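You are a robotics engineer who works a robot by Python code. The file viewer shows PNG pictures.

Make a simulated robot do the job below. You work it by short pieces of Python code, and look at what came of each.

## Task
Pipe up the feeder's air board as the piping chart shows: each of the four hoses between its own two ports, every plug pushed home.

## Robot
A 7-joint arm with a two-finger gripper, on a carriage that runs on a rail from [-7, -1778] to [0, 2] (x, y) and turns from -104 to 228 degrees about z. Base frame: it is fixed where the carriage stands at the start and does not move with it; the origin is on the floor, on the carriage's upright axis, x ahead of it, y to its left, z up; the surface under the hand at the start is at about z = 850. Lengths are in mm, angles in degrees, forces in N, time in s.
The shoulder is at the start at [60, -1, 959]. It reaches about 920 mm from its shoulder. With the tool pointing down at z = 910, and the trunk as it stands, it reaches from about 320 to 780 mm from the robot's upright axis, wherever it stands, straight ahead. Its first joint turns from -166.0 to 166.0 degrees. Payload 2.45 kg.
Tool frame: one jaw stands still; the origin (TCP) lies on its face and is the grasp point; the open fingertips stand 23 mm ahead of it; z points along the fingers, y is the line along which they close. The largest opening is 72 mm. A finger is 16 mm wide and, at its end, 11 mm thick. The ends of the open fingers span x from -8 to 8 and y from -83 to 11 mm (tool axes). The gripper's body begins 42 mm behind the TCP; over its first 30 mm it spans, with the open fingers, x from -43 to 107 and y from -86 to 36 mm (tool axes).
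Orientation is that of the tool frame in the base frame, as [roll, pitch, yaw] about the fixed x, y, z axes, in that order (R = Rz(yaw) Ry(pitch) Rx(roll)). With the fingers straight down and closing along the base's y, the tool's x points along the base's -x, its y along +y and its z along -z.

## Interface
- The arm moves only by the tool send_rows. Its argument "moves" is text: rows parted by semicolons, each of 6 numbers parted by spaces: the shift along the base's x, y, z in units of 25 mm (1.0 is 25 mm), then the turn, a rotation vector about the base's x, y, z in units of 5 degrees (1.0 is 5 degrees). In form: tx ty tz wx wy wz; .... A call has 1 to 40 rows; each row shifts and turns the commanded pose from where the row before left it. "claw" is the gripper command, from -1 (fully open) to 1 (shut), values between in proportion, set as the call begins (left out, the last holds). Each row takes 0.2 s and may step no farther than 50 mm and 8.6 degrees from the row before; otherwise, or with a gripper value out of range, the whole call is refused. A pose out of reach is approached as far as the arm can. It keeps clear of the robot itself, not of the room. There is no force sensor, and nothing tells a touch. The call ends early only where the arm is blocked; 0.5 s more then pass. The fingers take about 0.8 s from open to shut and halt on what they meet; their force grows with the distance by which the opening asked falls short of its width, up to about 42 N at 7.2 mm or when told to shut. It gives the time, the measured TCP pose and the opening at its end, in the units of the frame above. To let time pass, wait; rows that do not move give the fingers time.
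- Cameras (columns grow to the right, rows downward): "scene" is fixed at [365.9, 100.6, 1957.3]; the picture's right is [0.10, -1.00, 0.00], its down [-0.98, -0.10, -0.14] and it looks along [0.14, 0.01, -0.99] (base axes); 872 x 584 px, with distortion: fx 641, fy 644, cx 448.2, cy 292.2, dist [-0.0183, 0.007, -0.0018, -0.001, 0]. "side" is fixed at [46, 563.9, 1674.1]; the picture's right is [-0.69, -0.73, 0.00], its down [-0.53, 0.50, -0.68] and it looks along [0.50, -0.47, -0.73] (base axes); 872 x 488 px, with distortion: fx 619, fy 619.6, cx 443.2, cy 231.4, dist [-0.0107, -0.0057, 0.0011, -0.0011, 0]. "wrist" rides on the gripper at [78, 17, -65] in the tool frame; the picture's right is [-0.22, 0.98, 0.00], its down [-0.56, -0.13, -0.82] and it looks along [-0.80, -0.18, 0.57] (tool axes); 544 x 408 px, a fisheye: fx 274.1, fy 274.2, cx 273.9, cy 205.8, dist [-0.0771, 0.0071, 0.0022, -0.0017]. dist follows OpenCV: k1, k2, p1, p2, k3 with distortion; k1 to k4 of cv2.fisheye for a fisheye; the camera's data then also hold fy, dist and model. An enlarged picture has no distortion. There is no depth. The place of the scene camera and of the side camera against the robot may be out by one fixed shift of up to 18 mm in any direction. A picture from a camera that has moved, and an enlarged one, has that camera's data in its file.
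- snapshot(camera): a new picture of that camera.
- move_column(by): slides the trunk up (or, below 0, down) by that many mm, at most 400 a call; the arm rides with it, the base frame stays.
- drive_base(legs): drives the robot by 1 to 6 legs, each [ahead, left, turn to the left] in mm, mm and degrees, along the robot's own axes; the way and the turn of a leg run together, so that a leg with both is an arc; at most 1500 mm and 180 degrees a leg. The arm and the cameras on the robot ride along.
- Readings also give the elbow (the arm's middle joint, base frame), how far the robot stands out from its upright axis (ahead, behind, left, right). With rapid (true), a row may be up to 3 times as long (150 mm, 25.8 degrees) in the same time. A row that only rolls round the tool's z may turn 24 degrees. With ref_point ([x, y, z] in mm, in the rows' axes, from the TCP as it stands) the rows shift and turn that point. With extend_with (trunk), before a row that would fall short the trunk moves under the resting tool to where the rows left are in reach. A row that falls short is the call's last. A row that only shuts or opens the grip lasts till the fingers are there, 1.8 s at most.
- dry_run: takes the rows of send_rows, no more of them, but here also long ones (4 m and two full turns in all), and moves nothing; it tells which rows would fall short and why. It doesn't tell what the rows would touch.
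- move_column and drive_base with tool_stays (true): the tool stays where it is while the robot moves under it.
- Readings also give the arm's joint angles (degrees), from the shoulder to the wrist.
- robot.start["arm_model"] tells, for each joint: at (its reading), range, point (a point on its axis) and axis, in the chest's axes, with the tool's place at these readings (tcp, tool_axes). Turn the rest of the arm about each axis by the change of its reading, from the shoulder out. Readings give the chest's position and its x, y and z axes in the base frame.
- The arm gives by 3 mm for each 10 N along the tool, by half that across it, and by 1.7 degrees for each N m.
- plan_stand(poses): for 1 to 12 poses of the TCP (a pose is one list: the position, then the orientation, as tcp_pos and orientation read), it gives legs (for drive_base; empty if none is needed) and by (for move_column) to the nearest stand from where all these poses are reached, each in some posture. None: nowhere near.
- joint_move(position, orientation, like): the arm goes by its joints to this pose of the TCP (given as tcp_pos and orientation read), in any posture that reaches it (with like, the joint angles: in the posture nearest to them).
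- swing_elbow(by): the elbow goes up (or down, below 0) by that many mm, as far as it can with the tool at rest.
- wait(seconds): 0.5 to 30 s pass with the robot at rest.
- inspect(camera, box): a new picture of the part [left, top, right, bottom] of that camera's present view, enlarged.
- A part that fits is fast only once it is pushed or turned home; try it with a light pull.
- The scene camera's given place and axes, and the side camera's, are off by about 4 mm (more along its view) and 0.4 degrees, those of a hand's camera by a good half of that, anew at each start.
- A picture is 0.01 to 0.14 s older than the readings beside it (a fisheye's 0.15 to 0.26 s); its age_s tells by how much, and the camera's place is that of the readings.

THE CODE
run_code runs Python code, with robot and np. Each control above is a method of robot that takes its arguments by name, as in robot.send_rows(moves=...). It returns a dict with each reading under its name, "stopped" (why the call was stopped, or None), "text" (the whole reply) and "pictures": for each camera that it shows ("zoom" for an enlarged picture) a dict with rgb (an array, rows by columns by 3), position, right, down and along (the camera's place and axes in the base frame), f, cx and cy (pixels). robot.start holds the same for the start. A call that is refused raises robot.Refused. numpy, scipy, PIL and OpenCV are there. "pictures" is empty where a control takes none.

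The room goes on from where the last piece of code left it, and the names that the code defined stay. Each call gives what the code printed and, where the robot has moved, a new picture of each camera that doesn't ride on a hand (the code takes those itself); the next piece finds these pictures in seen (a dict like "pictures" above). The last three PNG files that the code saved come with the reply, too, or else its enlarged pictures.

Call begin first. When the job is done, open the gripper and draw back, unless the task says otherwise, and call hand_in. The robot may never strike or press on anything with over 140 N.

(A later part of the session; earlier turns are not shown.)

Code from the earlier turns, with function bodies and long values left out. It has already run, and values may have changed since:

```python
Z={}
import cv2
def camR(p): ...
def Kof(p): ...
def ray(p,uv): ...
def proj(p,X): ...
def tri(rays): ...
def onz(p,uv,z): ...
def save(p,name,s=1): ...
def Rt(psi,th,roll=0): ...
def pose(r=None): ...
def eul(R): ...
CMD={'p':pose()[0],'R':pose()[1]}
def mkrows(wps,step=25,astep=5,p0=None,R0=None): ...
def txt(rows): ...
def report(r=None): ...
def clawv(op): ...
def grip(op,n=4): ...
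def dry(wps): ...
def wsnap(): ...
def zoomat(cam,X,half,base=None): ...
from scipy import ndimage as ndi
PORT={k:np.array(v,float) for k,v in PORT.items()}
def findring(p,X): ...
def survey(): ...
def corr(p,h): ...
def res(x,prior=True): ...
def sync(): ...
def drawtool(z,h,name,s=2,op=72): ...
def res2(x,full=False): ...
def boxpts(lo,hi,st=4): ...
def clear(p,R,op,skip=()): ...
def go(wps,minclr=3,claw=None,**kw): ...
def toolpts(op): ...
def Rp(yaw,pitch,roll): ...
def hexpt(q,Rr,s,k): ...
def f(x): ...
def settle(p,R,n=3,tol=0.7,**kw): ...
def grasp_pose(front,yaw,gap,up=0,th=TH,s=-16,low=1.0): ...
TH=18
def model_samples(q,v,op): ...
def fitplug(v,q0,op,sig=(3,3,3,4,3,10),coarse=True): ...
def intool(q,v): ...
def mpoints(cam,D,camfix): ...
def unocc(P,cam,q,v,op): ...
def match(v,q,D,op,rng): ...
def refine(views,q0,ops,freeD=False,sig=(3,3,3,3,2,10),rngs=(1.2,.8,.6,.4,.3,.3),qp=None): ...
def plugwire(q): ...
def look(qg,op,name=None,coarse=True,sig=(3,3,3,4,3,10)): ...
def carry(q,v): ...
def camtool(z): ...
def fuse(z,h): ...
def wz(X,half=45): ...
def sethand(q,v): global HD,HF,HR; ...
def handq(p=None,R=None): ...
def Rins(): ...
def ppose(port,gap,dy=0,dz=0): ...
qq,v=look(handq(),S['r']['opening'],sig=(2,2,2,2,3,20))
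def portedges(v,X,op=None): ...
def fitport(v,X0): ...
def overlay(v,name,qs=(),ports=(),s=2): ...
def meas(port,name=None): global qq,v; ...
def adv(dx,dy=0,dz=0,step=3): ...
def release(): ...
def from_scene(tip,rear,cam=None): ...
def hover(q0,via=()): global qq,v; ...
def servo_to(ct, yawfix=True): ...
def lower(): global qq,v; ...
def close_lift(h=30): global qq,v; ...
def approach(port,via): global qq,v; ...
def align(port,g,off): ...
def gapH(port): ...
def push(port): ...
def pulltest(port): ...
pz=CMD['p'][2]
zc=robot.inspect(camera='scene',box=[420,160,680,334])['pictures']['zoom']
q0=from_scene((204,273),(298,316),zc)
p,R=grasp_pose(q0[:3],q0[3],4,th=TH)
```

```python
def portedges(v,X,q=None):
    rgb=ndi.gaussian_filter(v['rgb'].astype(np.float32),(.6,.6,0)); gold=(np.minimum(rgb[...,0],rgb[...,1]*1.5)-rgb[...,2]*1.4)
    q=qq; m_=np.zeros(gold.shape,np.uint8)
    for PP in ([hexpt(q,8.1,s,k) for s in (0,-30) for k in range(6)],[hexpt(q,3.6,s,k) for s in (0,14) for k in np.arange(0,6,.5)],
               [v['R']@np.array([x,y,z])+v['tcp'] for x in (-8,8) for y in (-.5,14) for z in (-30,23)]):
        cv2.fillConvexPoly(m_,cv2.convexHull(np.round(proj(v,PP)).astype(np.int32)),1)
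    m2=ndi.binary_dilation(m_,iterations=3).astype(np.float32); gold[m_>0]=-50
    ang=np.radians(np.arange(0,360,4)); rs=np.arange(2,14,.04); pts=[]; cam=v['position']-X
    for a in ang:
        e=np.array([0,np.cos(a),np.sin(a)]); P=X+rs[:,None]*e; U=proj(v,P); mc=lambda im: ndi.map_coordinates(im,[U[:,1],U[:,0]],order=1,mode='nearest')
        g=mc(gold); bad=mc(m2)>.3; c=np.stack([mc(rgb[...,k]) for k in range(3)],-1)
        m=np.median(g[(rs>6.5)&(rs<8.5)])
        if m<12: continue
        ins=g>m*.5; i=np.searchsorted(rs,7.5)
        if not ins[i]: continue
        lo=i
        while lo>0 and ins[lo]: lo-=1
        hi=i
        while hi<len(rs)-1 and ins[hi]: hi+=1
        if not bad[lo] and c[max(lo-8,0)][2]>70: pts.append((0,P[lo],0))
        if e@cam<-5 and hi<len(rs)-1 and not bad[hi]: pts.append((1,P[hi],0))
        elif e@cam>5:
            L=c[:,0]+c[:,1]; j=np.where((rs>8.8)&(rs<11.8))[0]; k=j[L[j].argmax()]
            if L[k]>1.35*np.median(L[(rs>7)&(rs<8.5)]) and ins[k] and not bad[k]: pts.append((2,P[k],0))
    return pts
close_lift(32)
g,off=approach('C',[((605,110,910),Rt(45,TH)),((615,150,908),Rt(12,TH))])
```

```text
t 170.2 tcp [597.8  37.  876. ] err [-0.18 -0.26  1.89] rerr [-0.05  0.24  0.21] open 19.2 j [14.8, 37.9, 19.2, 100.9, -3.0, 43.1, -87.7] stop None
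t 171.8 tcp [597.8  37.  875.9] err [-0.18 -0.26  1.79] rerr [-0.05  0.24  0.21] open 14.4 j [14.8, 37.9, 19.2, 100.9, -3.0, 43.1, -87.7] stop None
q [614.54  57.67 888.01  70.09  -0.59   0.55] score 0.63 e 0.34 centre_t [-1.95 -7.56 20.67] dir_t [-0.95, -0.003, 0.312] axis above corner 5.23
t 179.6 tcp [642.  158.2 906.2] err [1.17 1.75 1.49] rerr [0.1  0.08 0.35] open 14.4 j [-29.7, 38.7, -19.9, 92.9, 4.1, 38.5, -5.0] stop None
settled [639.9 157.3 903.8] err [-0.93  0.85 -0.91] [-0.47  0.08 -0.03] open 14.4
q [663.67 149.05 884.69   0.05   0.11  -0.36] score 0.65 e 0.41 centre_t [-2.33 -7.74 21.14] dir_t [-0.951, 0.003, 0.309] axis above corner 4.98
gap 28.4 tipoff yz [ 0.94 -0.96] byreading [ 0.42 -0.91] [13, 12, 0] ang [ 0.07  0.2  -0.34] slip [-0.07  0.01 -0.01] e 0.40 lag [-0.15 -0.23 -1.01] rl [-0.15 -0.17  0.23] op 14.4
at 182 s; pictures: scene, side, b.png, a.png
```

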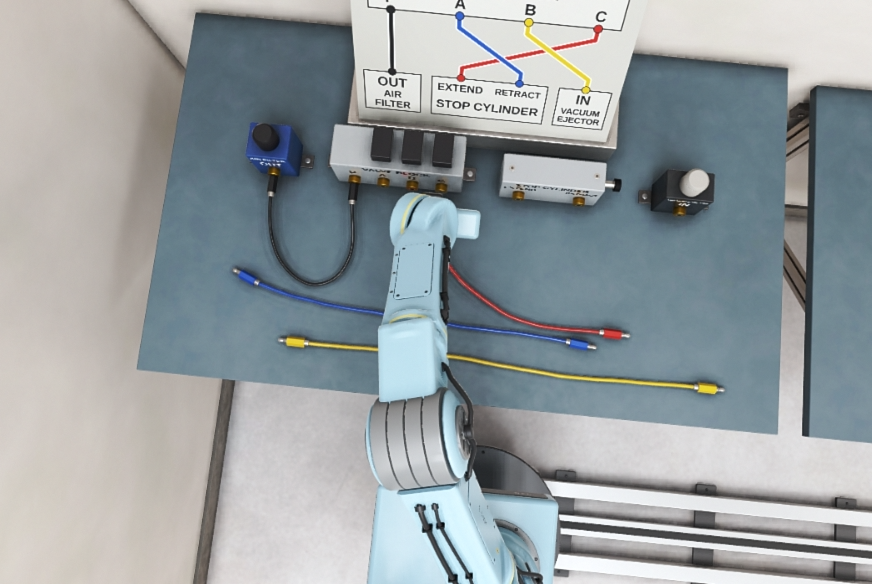

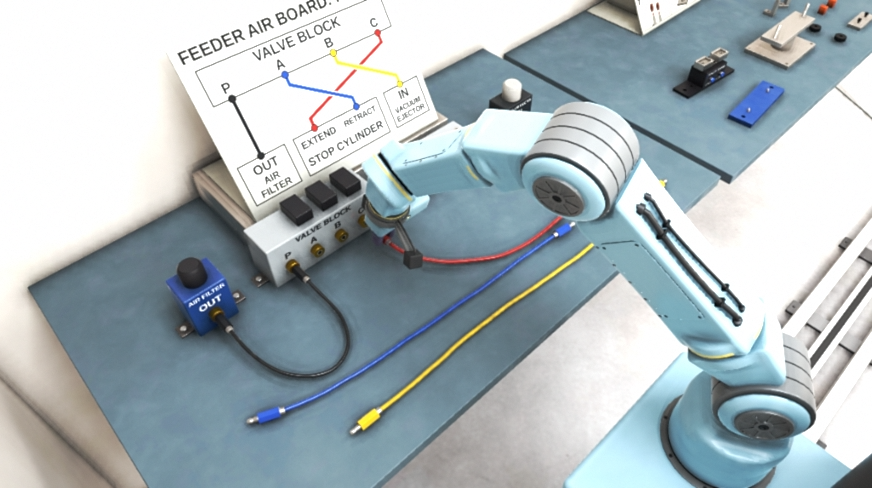

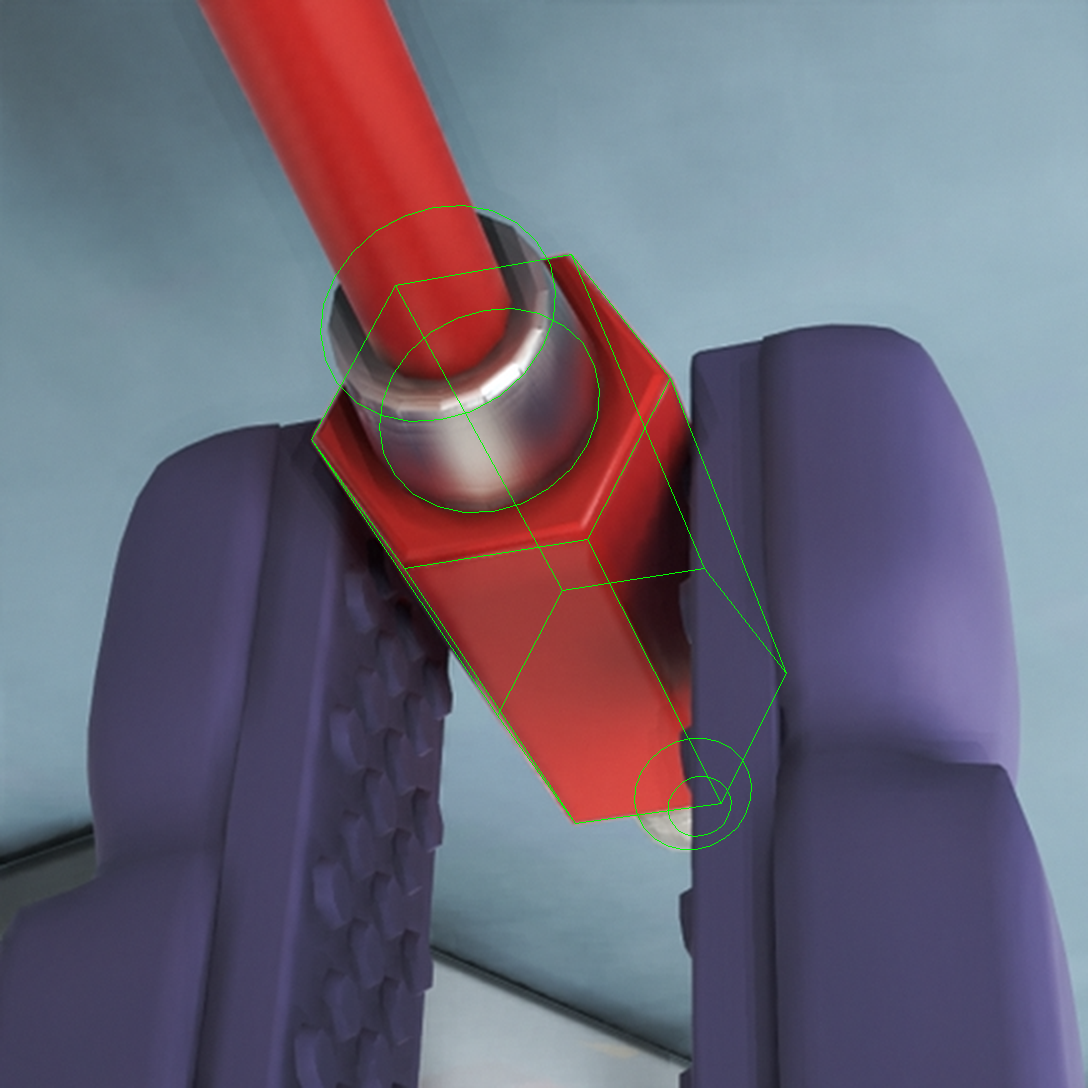

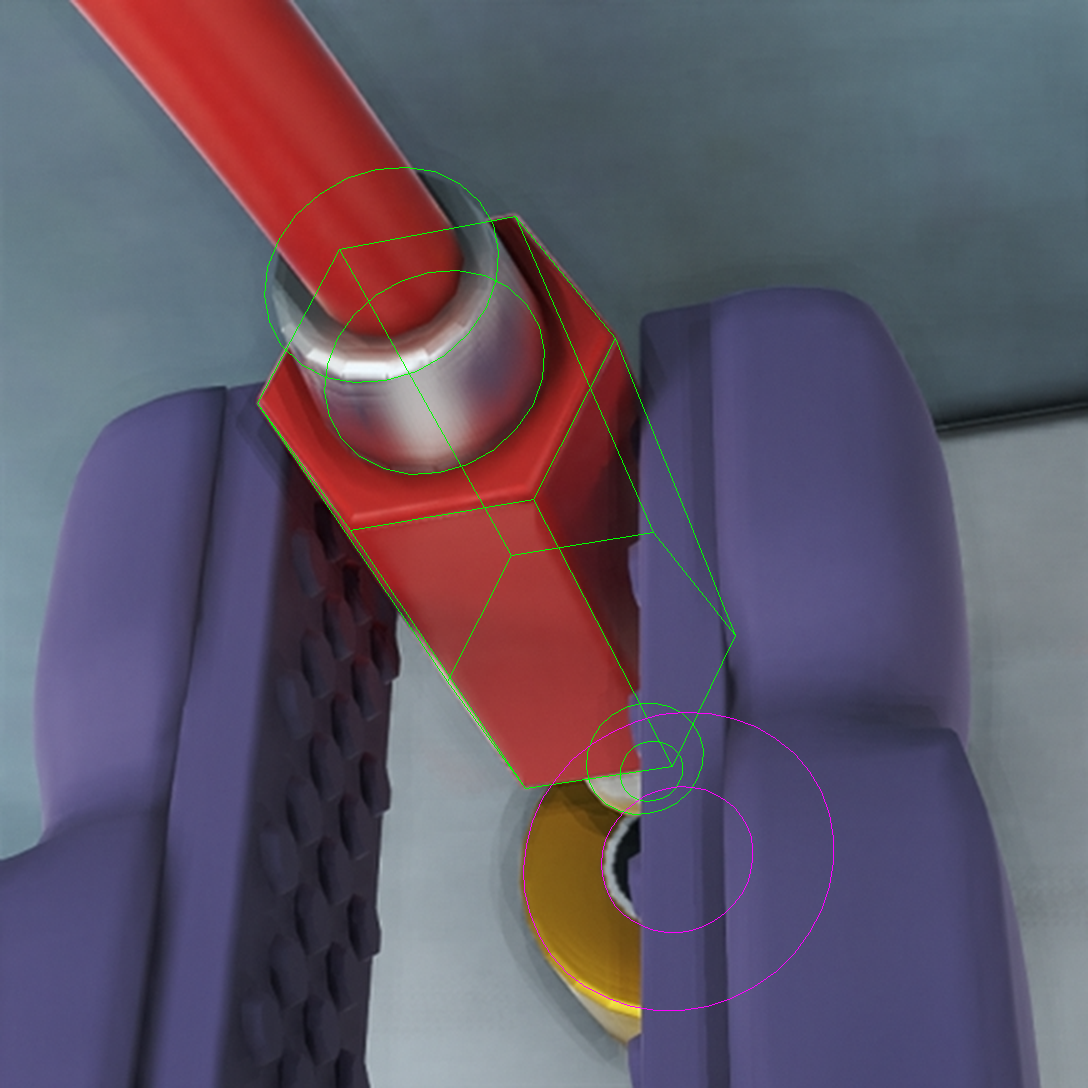

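```python
def push(port):
    lag0=(CMD['p']-v['tcp'])[0]; gs=[]
    for i in range(16):
        g=gapH(port); adv(4 if g>6 else 2); meas(port,'b.png'); g2=gapH(port); lag=(CMD['p']-v['tcp'])[0]
        print('   gapH %.1f lag %.1f'%(g2,lag)); gs.append(g2)
        if g2>9 and lag-lag0>3.5: raise RuntimeError('blocked early')
        if len(gs)>1 and max(gs[-2:])<1.2 and lag-lag0>5.0: return True
        if lag-lag0>8: raise RuntimeError('high lag')
def pulltest(port,lag0=0):
    lag=(CMD['p']-v['tcp'])[0]; adv(-(lag-lag0+2.5)); meas(port,'c.png'); print('   after pull gapH %.1f'%gapH(port))
g,off=align('C',g,off); L0=(CMD['p']-v['tcp'])[0]; push('C'); pulltest('C',L0)
```

```text
gap 21.6 tipoff yz [-0.22  0.26] byreading [-1.22 -0.28] [6, 7, 6] ang [ 0.05  0.23 -0.5 ] slip [-0.12 -0.05  0.11] e 0.41 lag [ 0.56  0.5  -0.89] rl [-0.18 -0.22  0.22] op 14.4
gap 18.7 tipoff yz [-0.48  0.4 ] byreading [-1.18  0.19] [5, 5, 7] ang [ 0.07  0.25 -0.36] slip [-0.1   0.    0.04] e 0.40 lag [ 0.72  0.71 -1.51] rl [-0.15 -0.23  0.22] op 14.4
gap 17.4 tipoff yz [0.43 0.01] byreading [ 0.78 -0.34] [11, 5, 6] ang [ 0.07  0.26 -0.42] slip [-0.03 -0.06  0.01] e 0.41 lag [ 0.1  -0.88 -1.31] rl [-0.16 -0.24  0.29] op 14.4
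gap 14.1 tipoff yz [0.81 0.1 ] byreading [ 0.27 -0.11] [11, 6, 5] ang [-0.13  0.27 -0.93] slip [ 0.22 -0.1  -0.21] e 0.41 lag [ 0.45 -0.5  -1.39] rl [-0.21 -0.26  0.26] op 14.4
   gapH 13.8 lag 0.4
gap 12.0 tipoff yz [-0.48  0.18] byreading [-0.18  0.28] [5, 0, 8] ang [-0.26 -0.05 -0.8 ] slip [ 0.46 -0.02 -0.41] e 0.41 lag [ 1.94 -0.05 -1.84] rl [-0.19 -0.02  0.16] op 14.4
   gapH 11.4 lag 1.9
gap 7.7 tipoff yz [-0.51  0.42] byreading [-0.73  0.73] [0, 0, 12] ang [-0.48  0.03 -0.21] slip [ 0.55  0.   -0.55] e 0.40 lag [ 1.54  0.43 -2.16] rl [-0.16 -0.05  0.1 ] op 14.4
   gapH 7.0 lag 1.5
gap 4.5 tipoff yz [-0.77 -0.19] byreading [-0.11  0.17] [0, 0, 12] ang [-0.63 -0.23 -0.1 ] slip [ 0.51 -0.02 -0.46] e 0.39 lag [ 2.37 -0.34 -1.79] rl [-0.2   0.1  -0.06] op 14.4
   gapH 3.9 lag 2.4
gap 2.8 tipoff yz [-0.21  0.26] byreading [-0.21  0.26] [0, 0, 8] ang [-0.62 -0.34  0.14] slip [ 0.45 -0.04 -0.42] e 0.40 lag [ 2.71 -0.25 -1.98] rl [-0.16  0.23 -0.07] op 14.4
   gapH 2.3 lag 2.7
gap 0.7 tipoff yz [-0.46  0.75] byreading [-0.46  0.75] 0 ang [-0.61 -0.27  0.21] slip [ 0.43 -0.01 -0.45] e 0.41 lag [ 2.55  0.03 -2.41] rl [-0.13  0.19 -0.07] op 14.4
   gapH 0.1 lag 2.5
gap 1.5 tipoff yz [-0.34  0.7 ] byreading [-0.34  0.7 ] 0 ang [-0.64 -0.46  0.05] slip [ 0.39 -0.06 -0.33] e 0.41 lag [ 5.45 -0.19 -2.56] rl [-0.2   0.33 -0.09] op 14.4
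   gapH 1.1 lag 5.4
gap 0.6 tipoff yz [-0.42  0.46] byreading [-0.42  0.46] 0 ang [-0.3   0.72 -0.3 ] slip [ 0.31 -0.1  -0.25] e 0.40 lag [-2.74  0.09 -1.59] rl [-0.28 -0.85  0.25] op 14.4
   after pull gapH 0.3
at 194 s; pictures: scene, side, a.png, b.png, c.png
```

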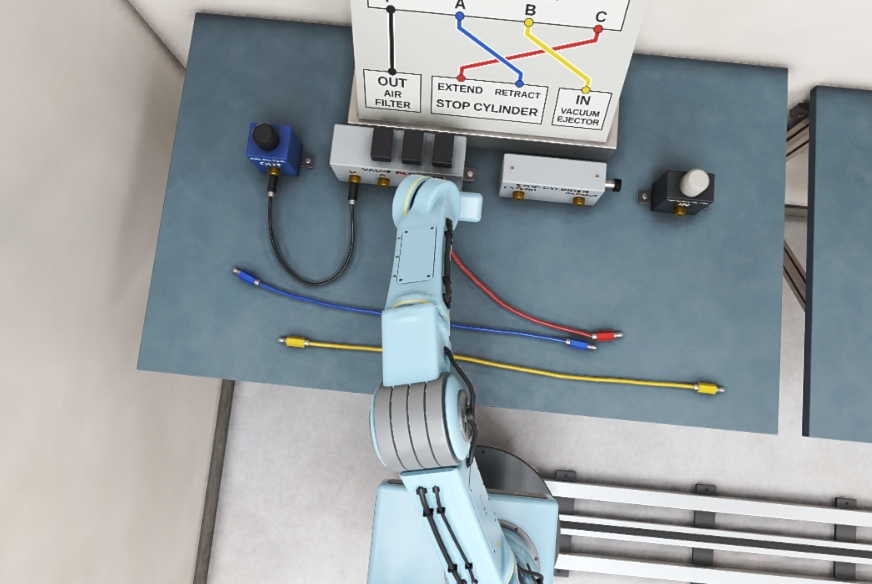

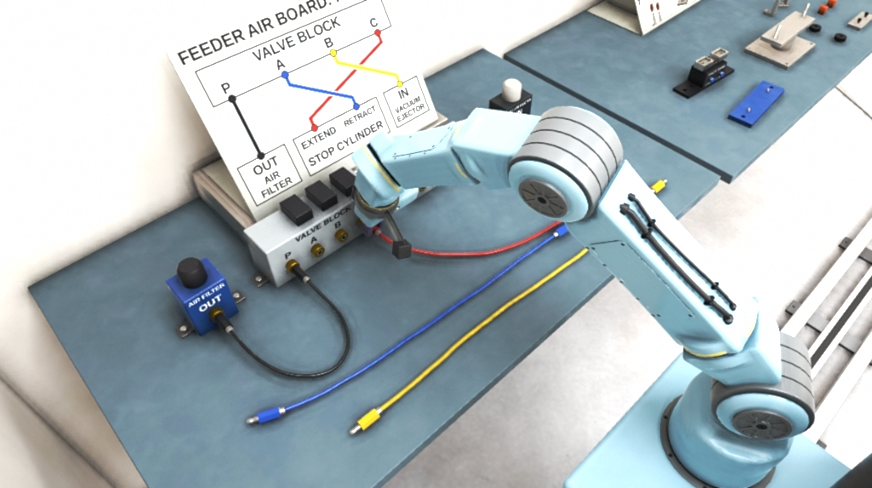

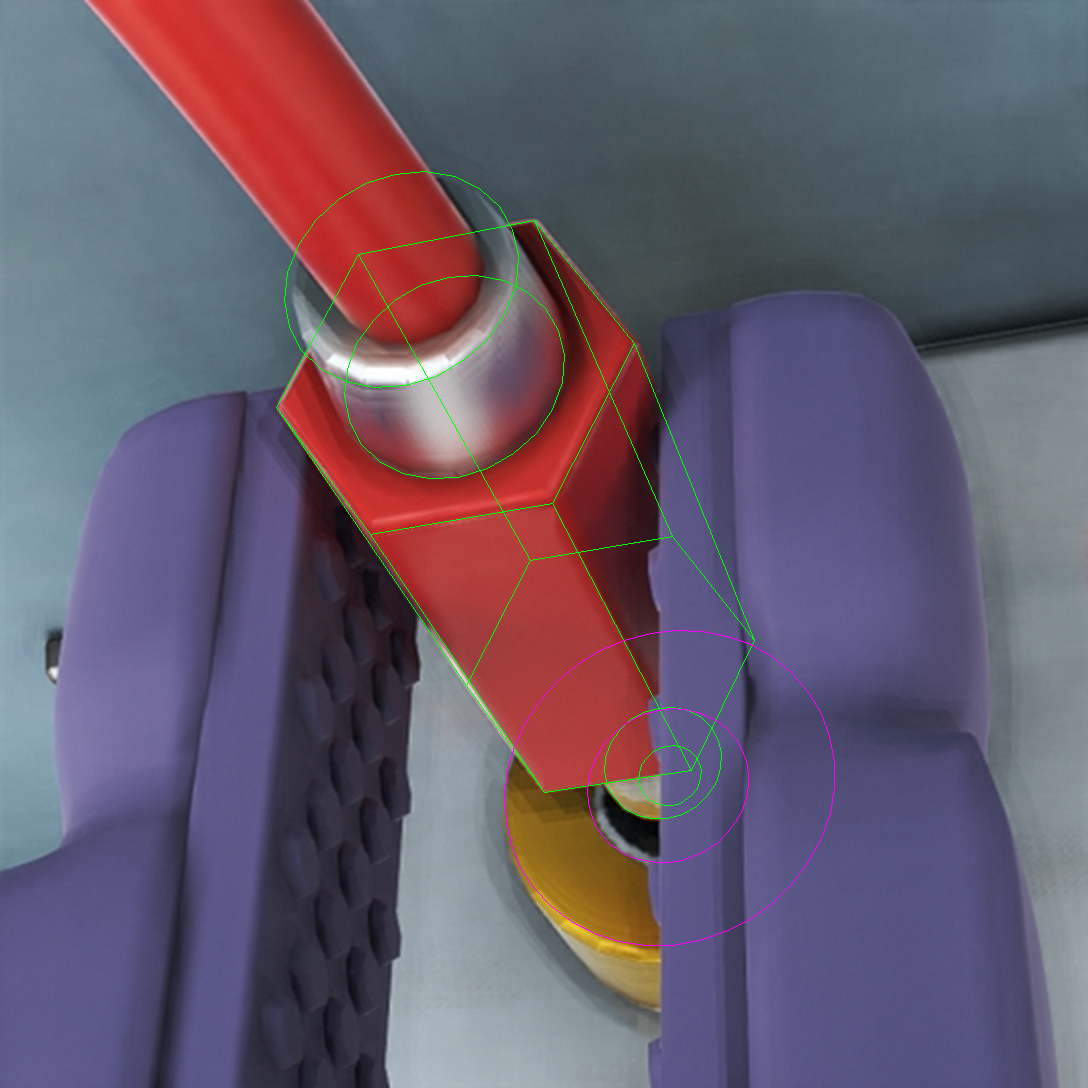

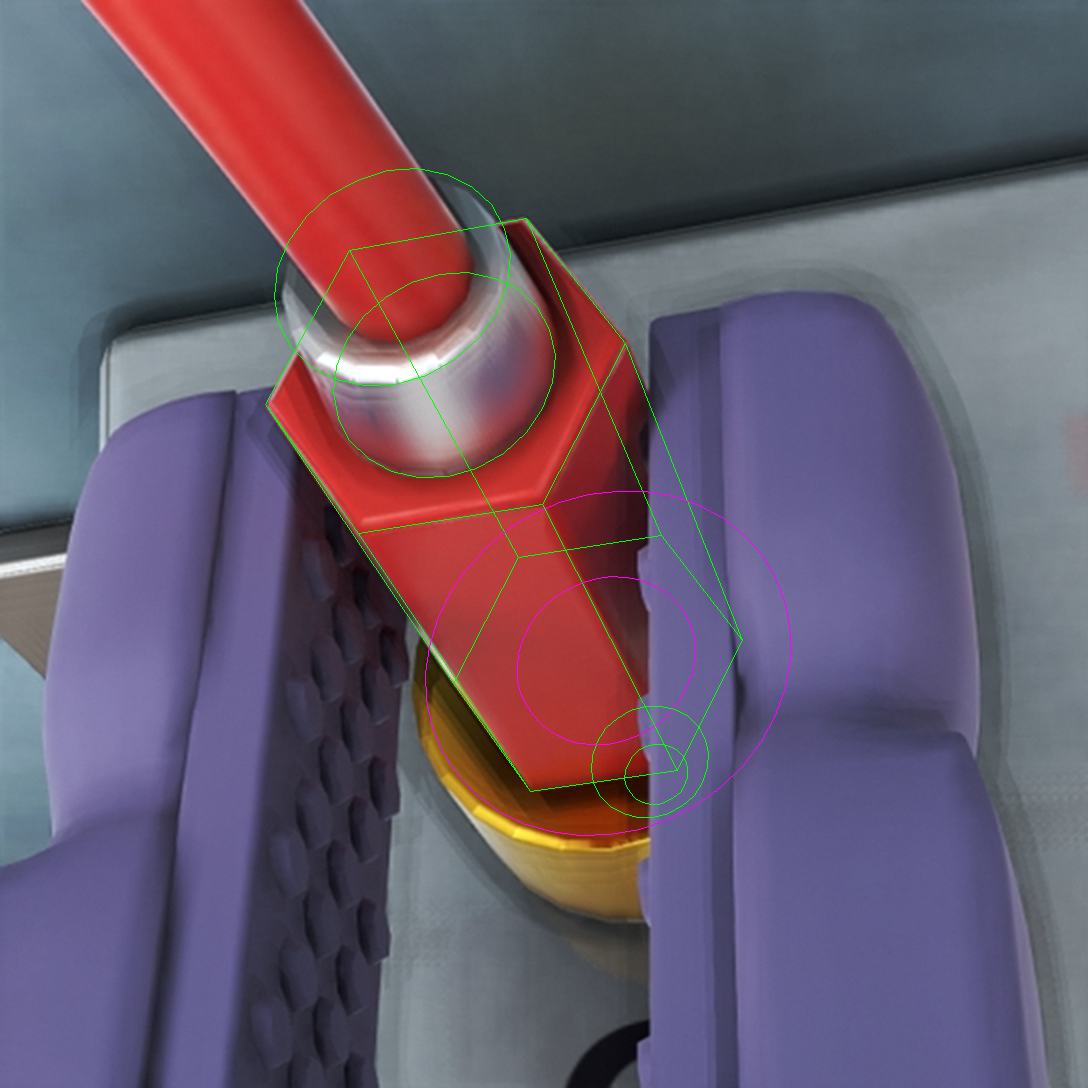

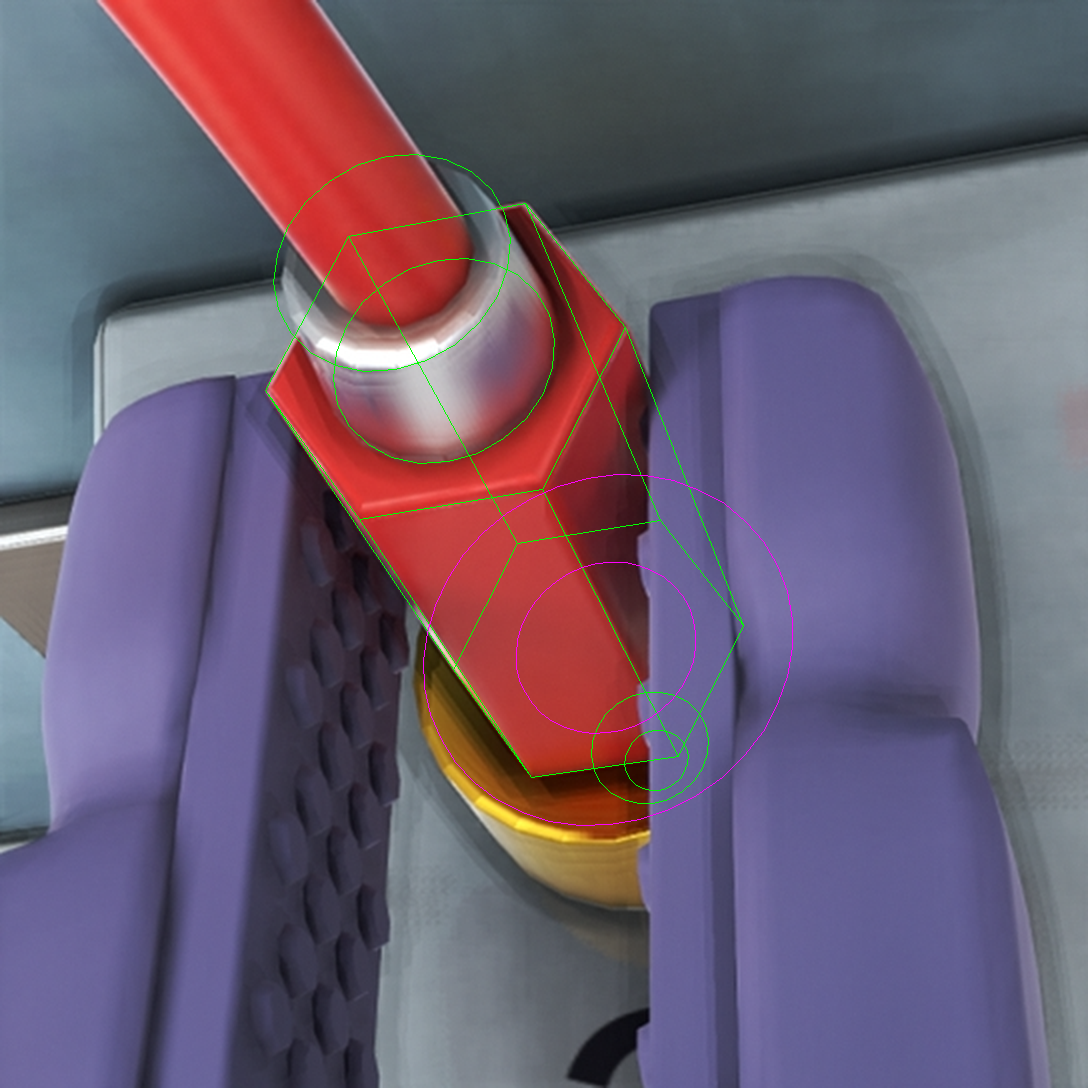

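```python
def rimgap():
    # distance (mm at the port) from the hex's front top edge to the bright rim, along the image of the port's vertical
    tip=v['R']@HF+v['tcp']; Rq=v['R']@HR; rs=np.arange(8,13,.02); out=[]
    for a in (-25,-15,-5):
        e=Rq@np.array([0,np.sin(np.radians(a)),np.cos(np.radians(a))]); U=proj(v,tip+rs[:,None]*e)
        L=sum(ndi.map_coordinates(v['rgb'][...,k].astype(float),[U[:,1],U[:,0]],order=1) for k in (0,1)); L=ndi.gaussian_filter1d(L,4)
        out.append(rs[np.gradient(L).argmax()])
    return np.round(out,2)
print(rimgap())
adv(8); meas('C'); print(gapH('C'),rimgap())
adv(2); meas('C','b.png'); print(gapH('C'),rimgap())
pulltest('C',L0); print(rimgap())
release()
go([((600,60,1000),Rt(-20,TH)),((560,120,1010),Rt(-60,TH))])
zc=robot.inspect(camera='scene',box=[520,280,680,387])['pictures']['zoom']; save(zc,'c.png')
```

```text
[10.2  10.34 10.8 ]
gap 0.6 tipoff yz [0.18 0.59] byreading [0.18 0.59] 0 ang [-0.57 -0.34 -0.07] slip [ 0.41 -0.05 -0.4 ] e 0.40 lag [ 4.71 -0.65 -2.33] rl [-0.25  0.26  0.01] op 14.4
0.13613128847202915 [10.06 10.2  10.64]
gap 0.6 tipoff yz [0.32 0.86] byreading [0.32 0.86] 0 ang [-0.75 -0.53  0.03] slip [ 0.48 -0.05 -0.48] e 0.41 lag [ 6.42 -0.94 -2.73] rl [-0.24  0.62 -0.21] op 14.4
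-0.0017635846612620298 [10.06 10.22 10.56]
gap 1.3 tipoff yz [0.48 0.54] byreading [0.48 0.54] 0 ang [-0.46  0.44 -0.02] slip [ 0.38 -0.08 -0.38] e 0.41 lag [-1.21 -0.9  -1.86] rl [-0.21 -0.34  0.07] op 14.4
   after pull gapH 0.8
[10.2  10.34 10.76]
t 199.3 tcp [668.2 156.6 903.7] err [-0.57  0.24  0.47] rerr [-0.09 -0.26  0.07] open 28.2 j [-28.3, 42.0, -19.9, 86.5, 2.8, 42.2, -5.4] stop None
t 201.6 tcp [653.  162.5 954.5] err [0.23 2.14 1.27] rerr [-0.09 -0.26  0.07] open 28.2 j [-30.7, 36.9, -21.7, 86.8, -0.7, 47.8, -5.0] stop None
t 204.7 tcp [ 559.8  120.4 1009.4] err [-0.2  0.4 -0.6] rerr [-0.13 -0.18  0.13] open 28.2 j [-54.1, 32.2, -50.7, 95.9, -8.9, 65.5, 47.1] stop None
at 205 s; pictures: scene, side, b.png, c.png
```

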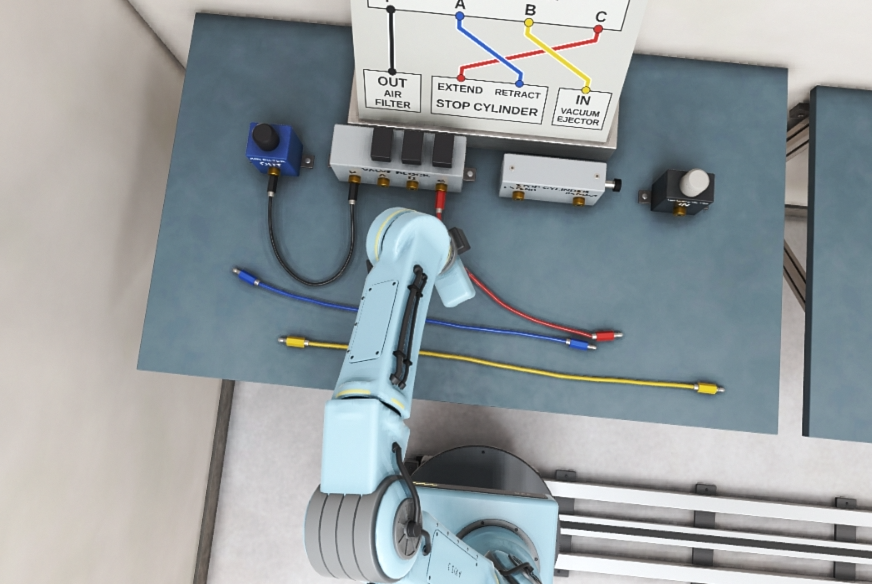

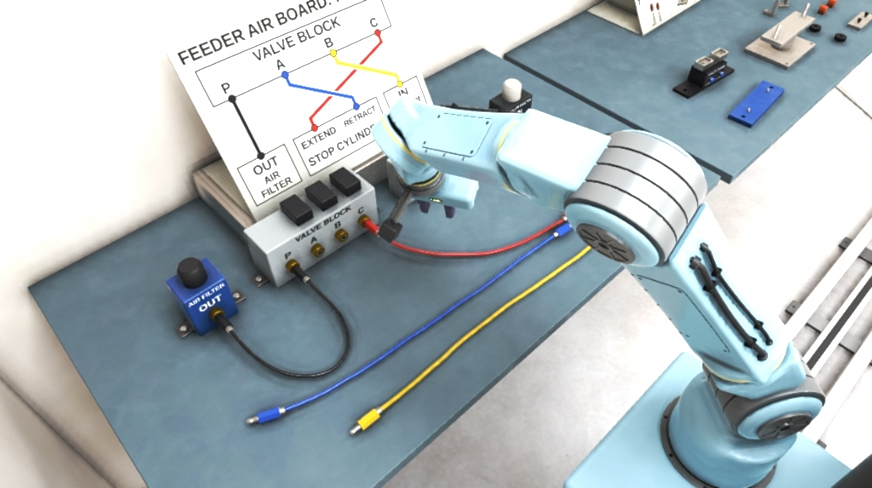

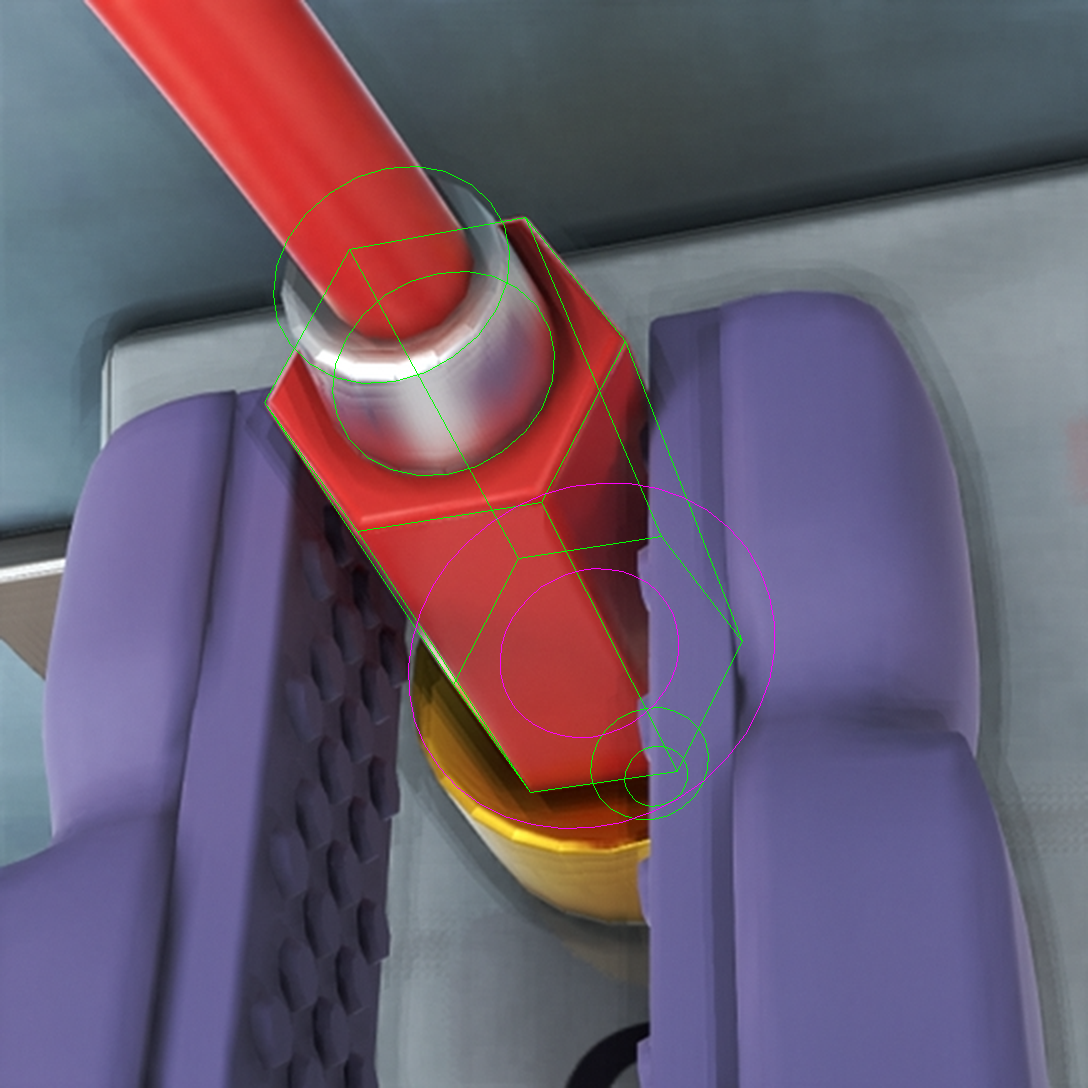

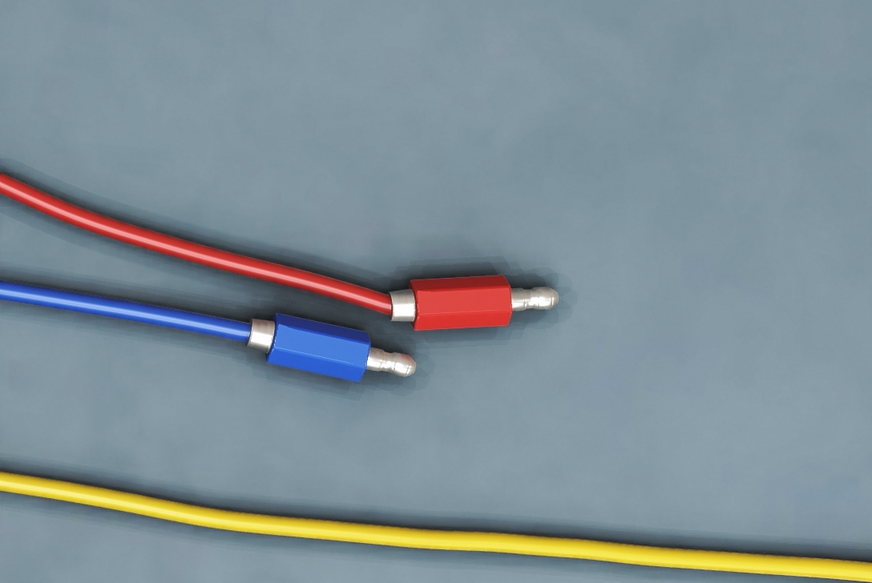

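```python
q0=from_scene((559,298),(391,306),zc); print(q0)
hover(q0,[((510,-100,990),Rt(-80,TH))])
lower()
```

```text
[ 477.04 -170.95  857.    -81.71    0.      0.  ]
t 208.8 tcp [ 486.4 -145.7  896.6] err [ 0.55  1.77 -0.75] rerr [-0.09 -0.11  0.24] open 28.2 j [-24.9, 33.6, -49.0, 119.2, 8.1, 34.8, 41.3] stop None
q [ 478.24 -167.45  857.51  -81.51   -0.39   -0.87] score 0.57 e 0.44 centre_t [  7.17 -11.86  39.2 ] dir_t [-0.948, -0.0, 0.318] axis above corner -15.14
q [ 477.36 -166.73  857.49  -81.52   -0.53    0.13] score 0.60 e 0.39 centre_t [  2.48 -12.08  27.35] dir_t [-0.948, -0.001, 0.319] axis above corner -2.42
q [ 477.3  -167.21  857.83  -81.72   -0.54   -0.66] score 0.60 e 0.30 centre_t [ -0.88 -10.22  20.04] dir_t [-0.947, -0.005, 0.32] axis above corner 5.58
t 212.4 tcp [ 483.2 -144.4  877. ] err [-1.29 -0.57  1.97] rerr [-0.29 -0.35  0.29] open 28.2 j [-23.4, 35.2, -46.7, 120.6, 10.9, 31.1, 41.5] stop None
at 212 s; pictures: scene, side, a.png
```

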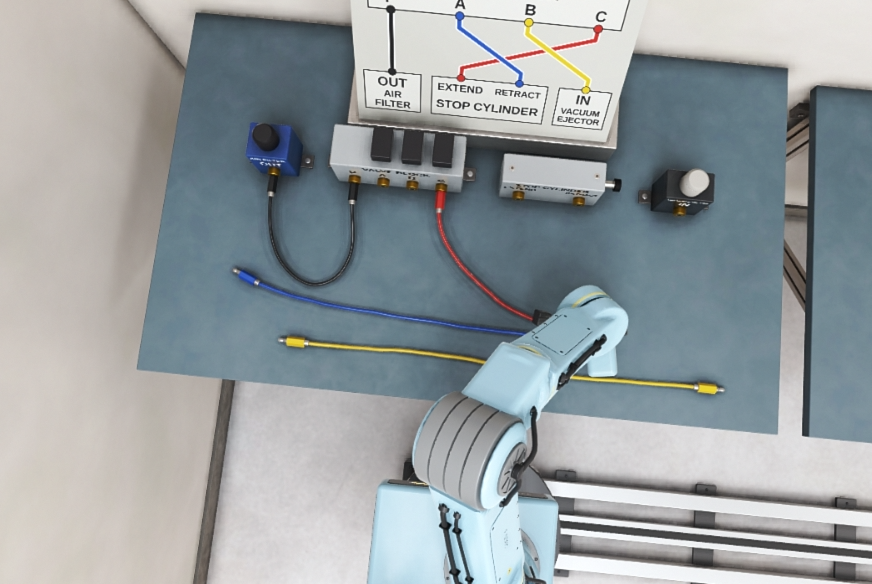

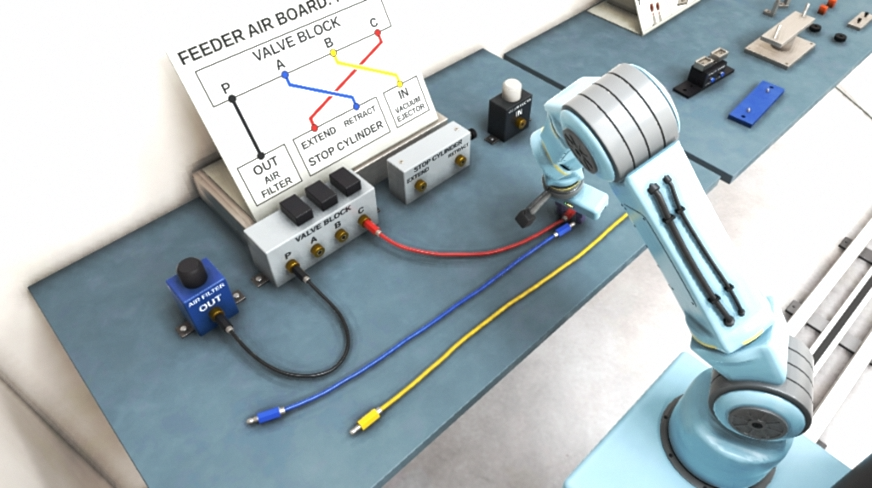

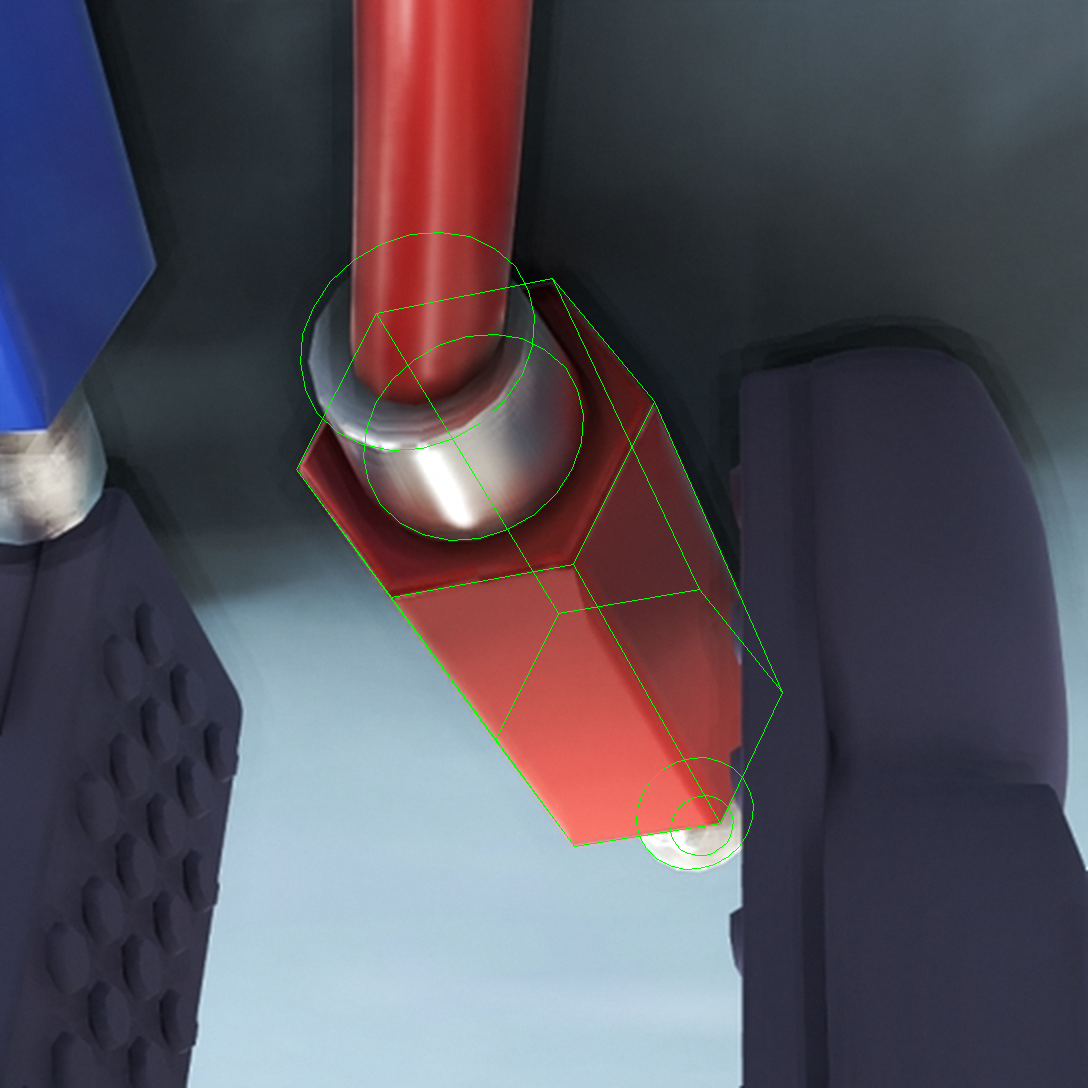

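```python
close_lift(32)
g,off=approach('EXT',[((545,-90,912),Rt(-55,TH)),((600,-20,910),Rt(-22,TH))])
```

```text
t 213.6 tcp [ 482.9 -142.4  875.6] err [0.11 1.06 0.7 ] rerr [-0.39  0.31  0.17] open 19.1 j [-23.7, 35.4, -47.0, 120.5, 10.4, 31.7, 41.6] stop None
t 215.2 tcp [ 482.9 -142.4  875.6] err [0.11 1.06 0.7 ] rerr [-0.37  0.21  0.2 ] open 14.5 j [-23.7, 35.4, -47.0, 120.5, 10.5, 31.7, 41.6] stop None
q [ 478.82 -167.81  887.5   -81.59   -0.74   -0.22] score 0.61 e 0.35 centre_t [-2.2  -7.56 20.58] dir_t [-0.947, -0.001, 0.323] axis above corner 5.47
t 223.6 tcp [638.7  23.6 906.3] err [-0.88  0.28  1.82] rerr [-0.09 -0.19  0.26] open 14.5 j [-8.5, 34.3, -8.4, 99.5, 0.1, 32.0, -12.6] stop None
settled [640.1  22.2 904.2] err [ 0.52 -1.12 -0.28] [-0.09  0.31 -0.14] open 14.5
q [663.93  13.67 885.64  -0.48   0.08  -0.1 ] score 0.67 e 0.43 centre_t [-2.58 -7.7  21.04] dir_t [-0.949, -0.001, 0.317] axis above corner 5.23
gap 27.3 tipoff yz [-1.98 -0.16] byreading [-1.98 -0.16] [0, 11, 0] ang [-0.52  0.05 -0.18] slip [-0.06 -0.03  0.07] e 0.42 lag [ 0.06  0.53 -1.58] rl [-0.33 -0.05  0.15] op 14.5
at 226 s; pictures: scene, side, b.png, a.png
```

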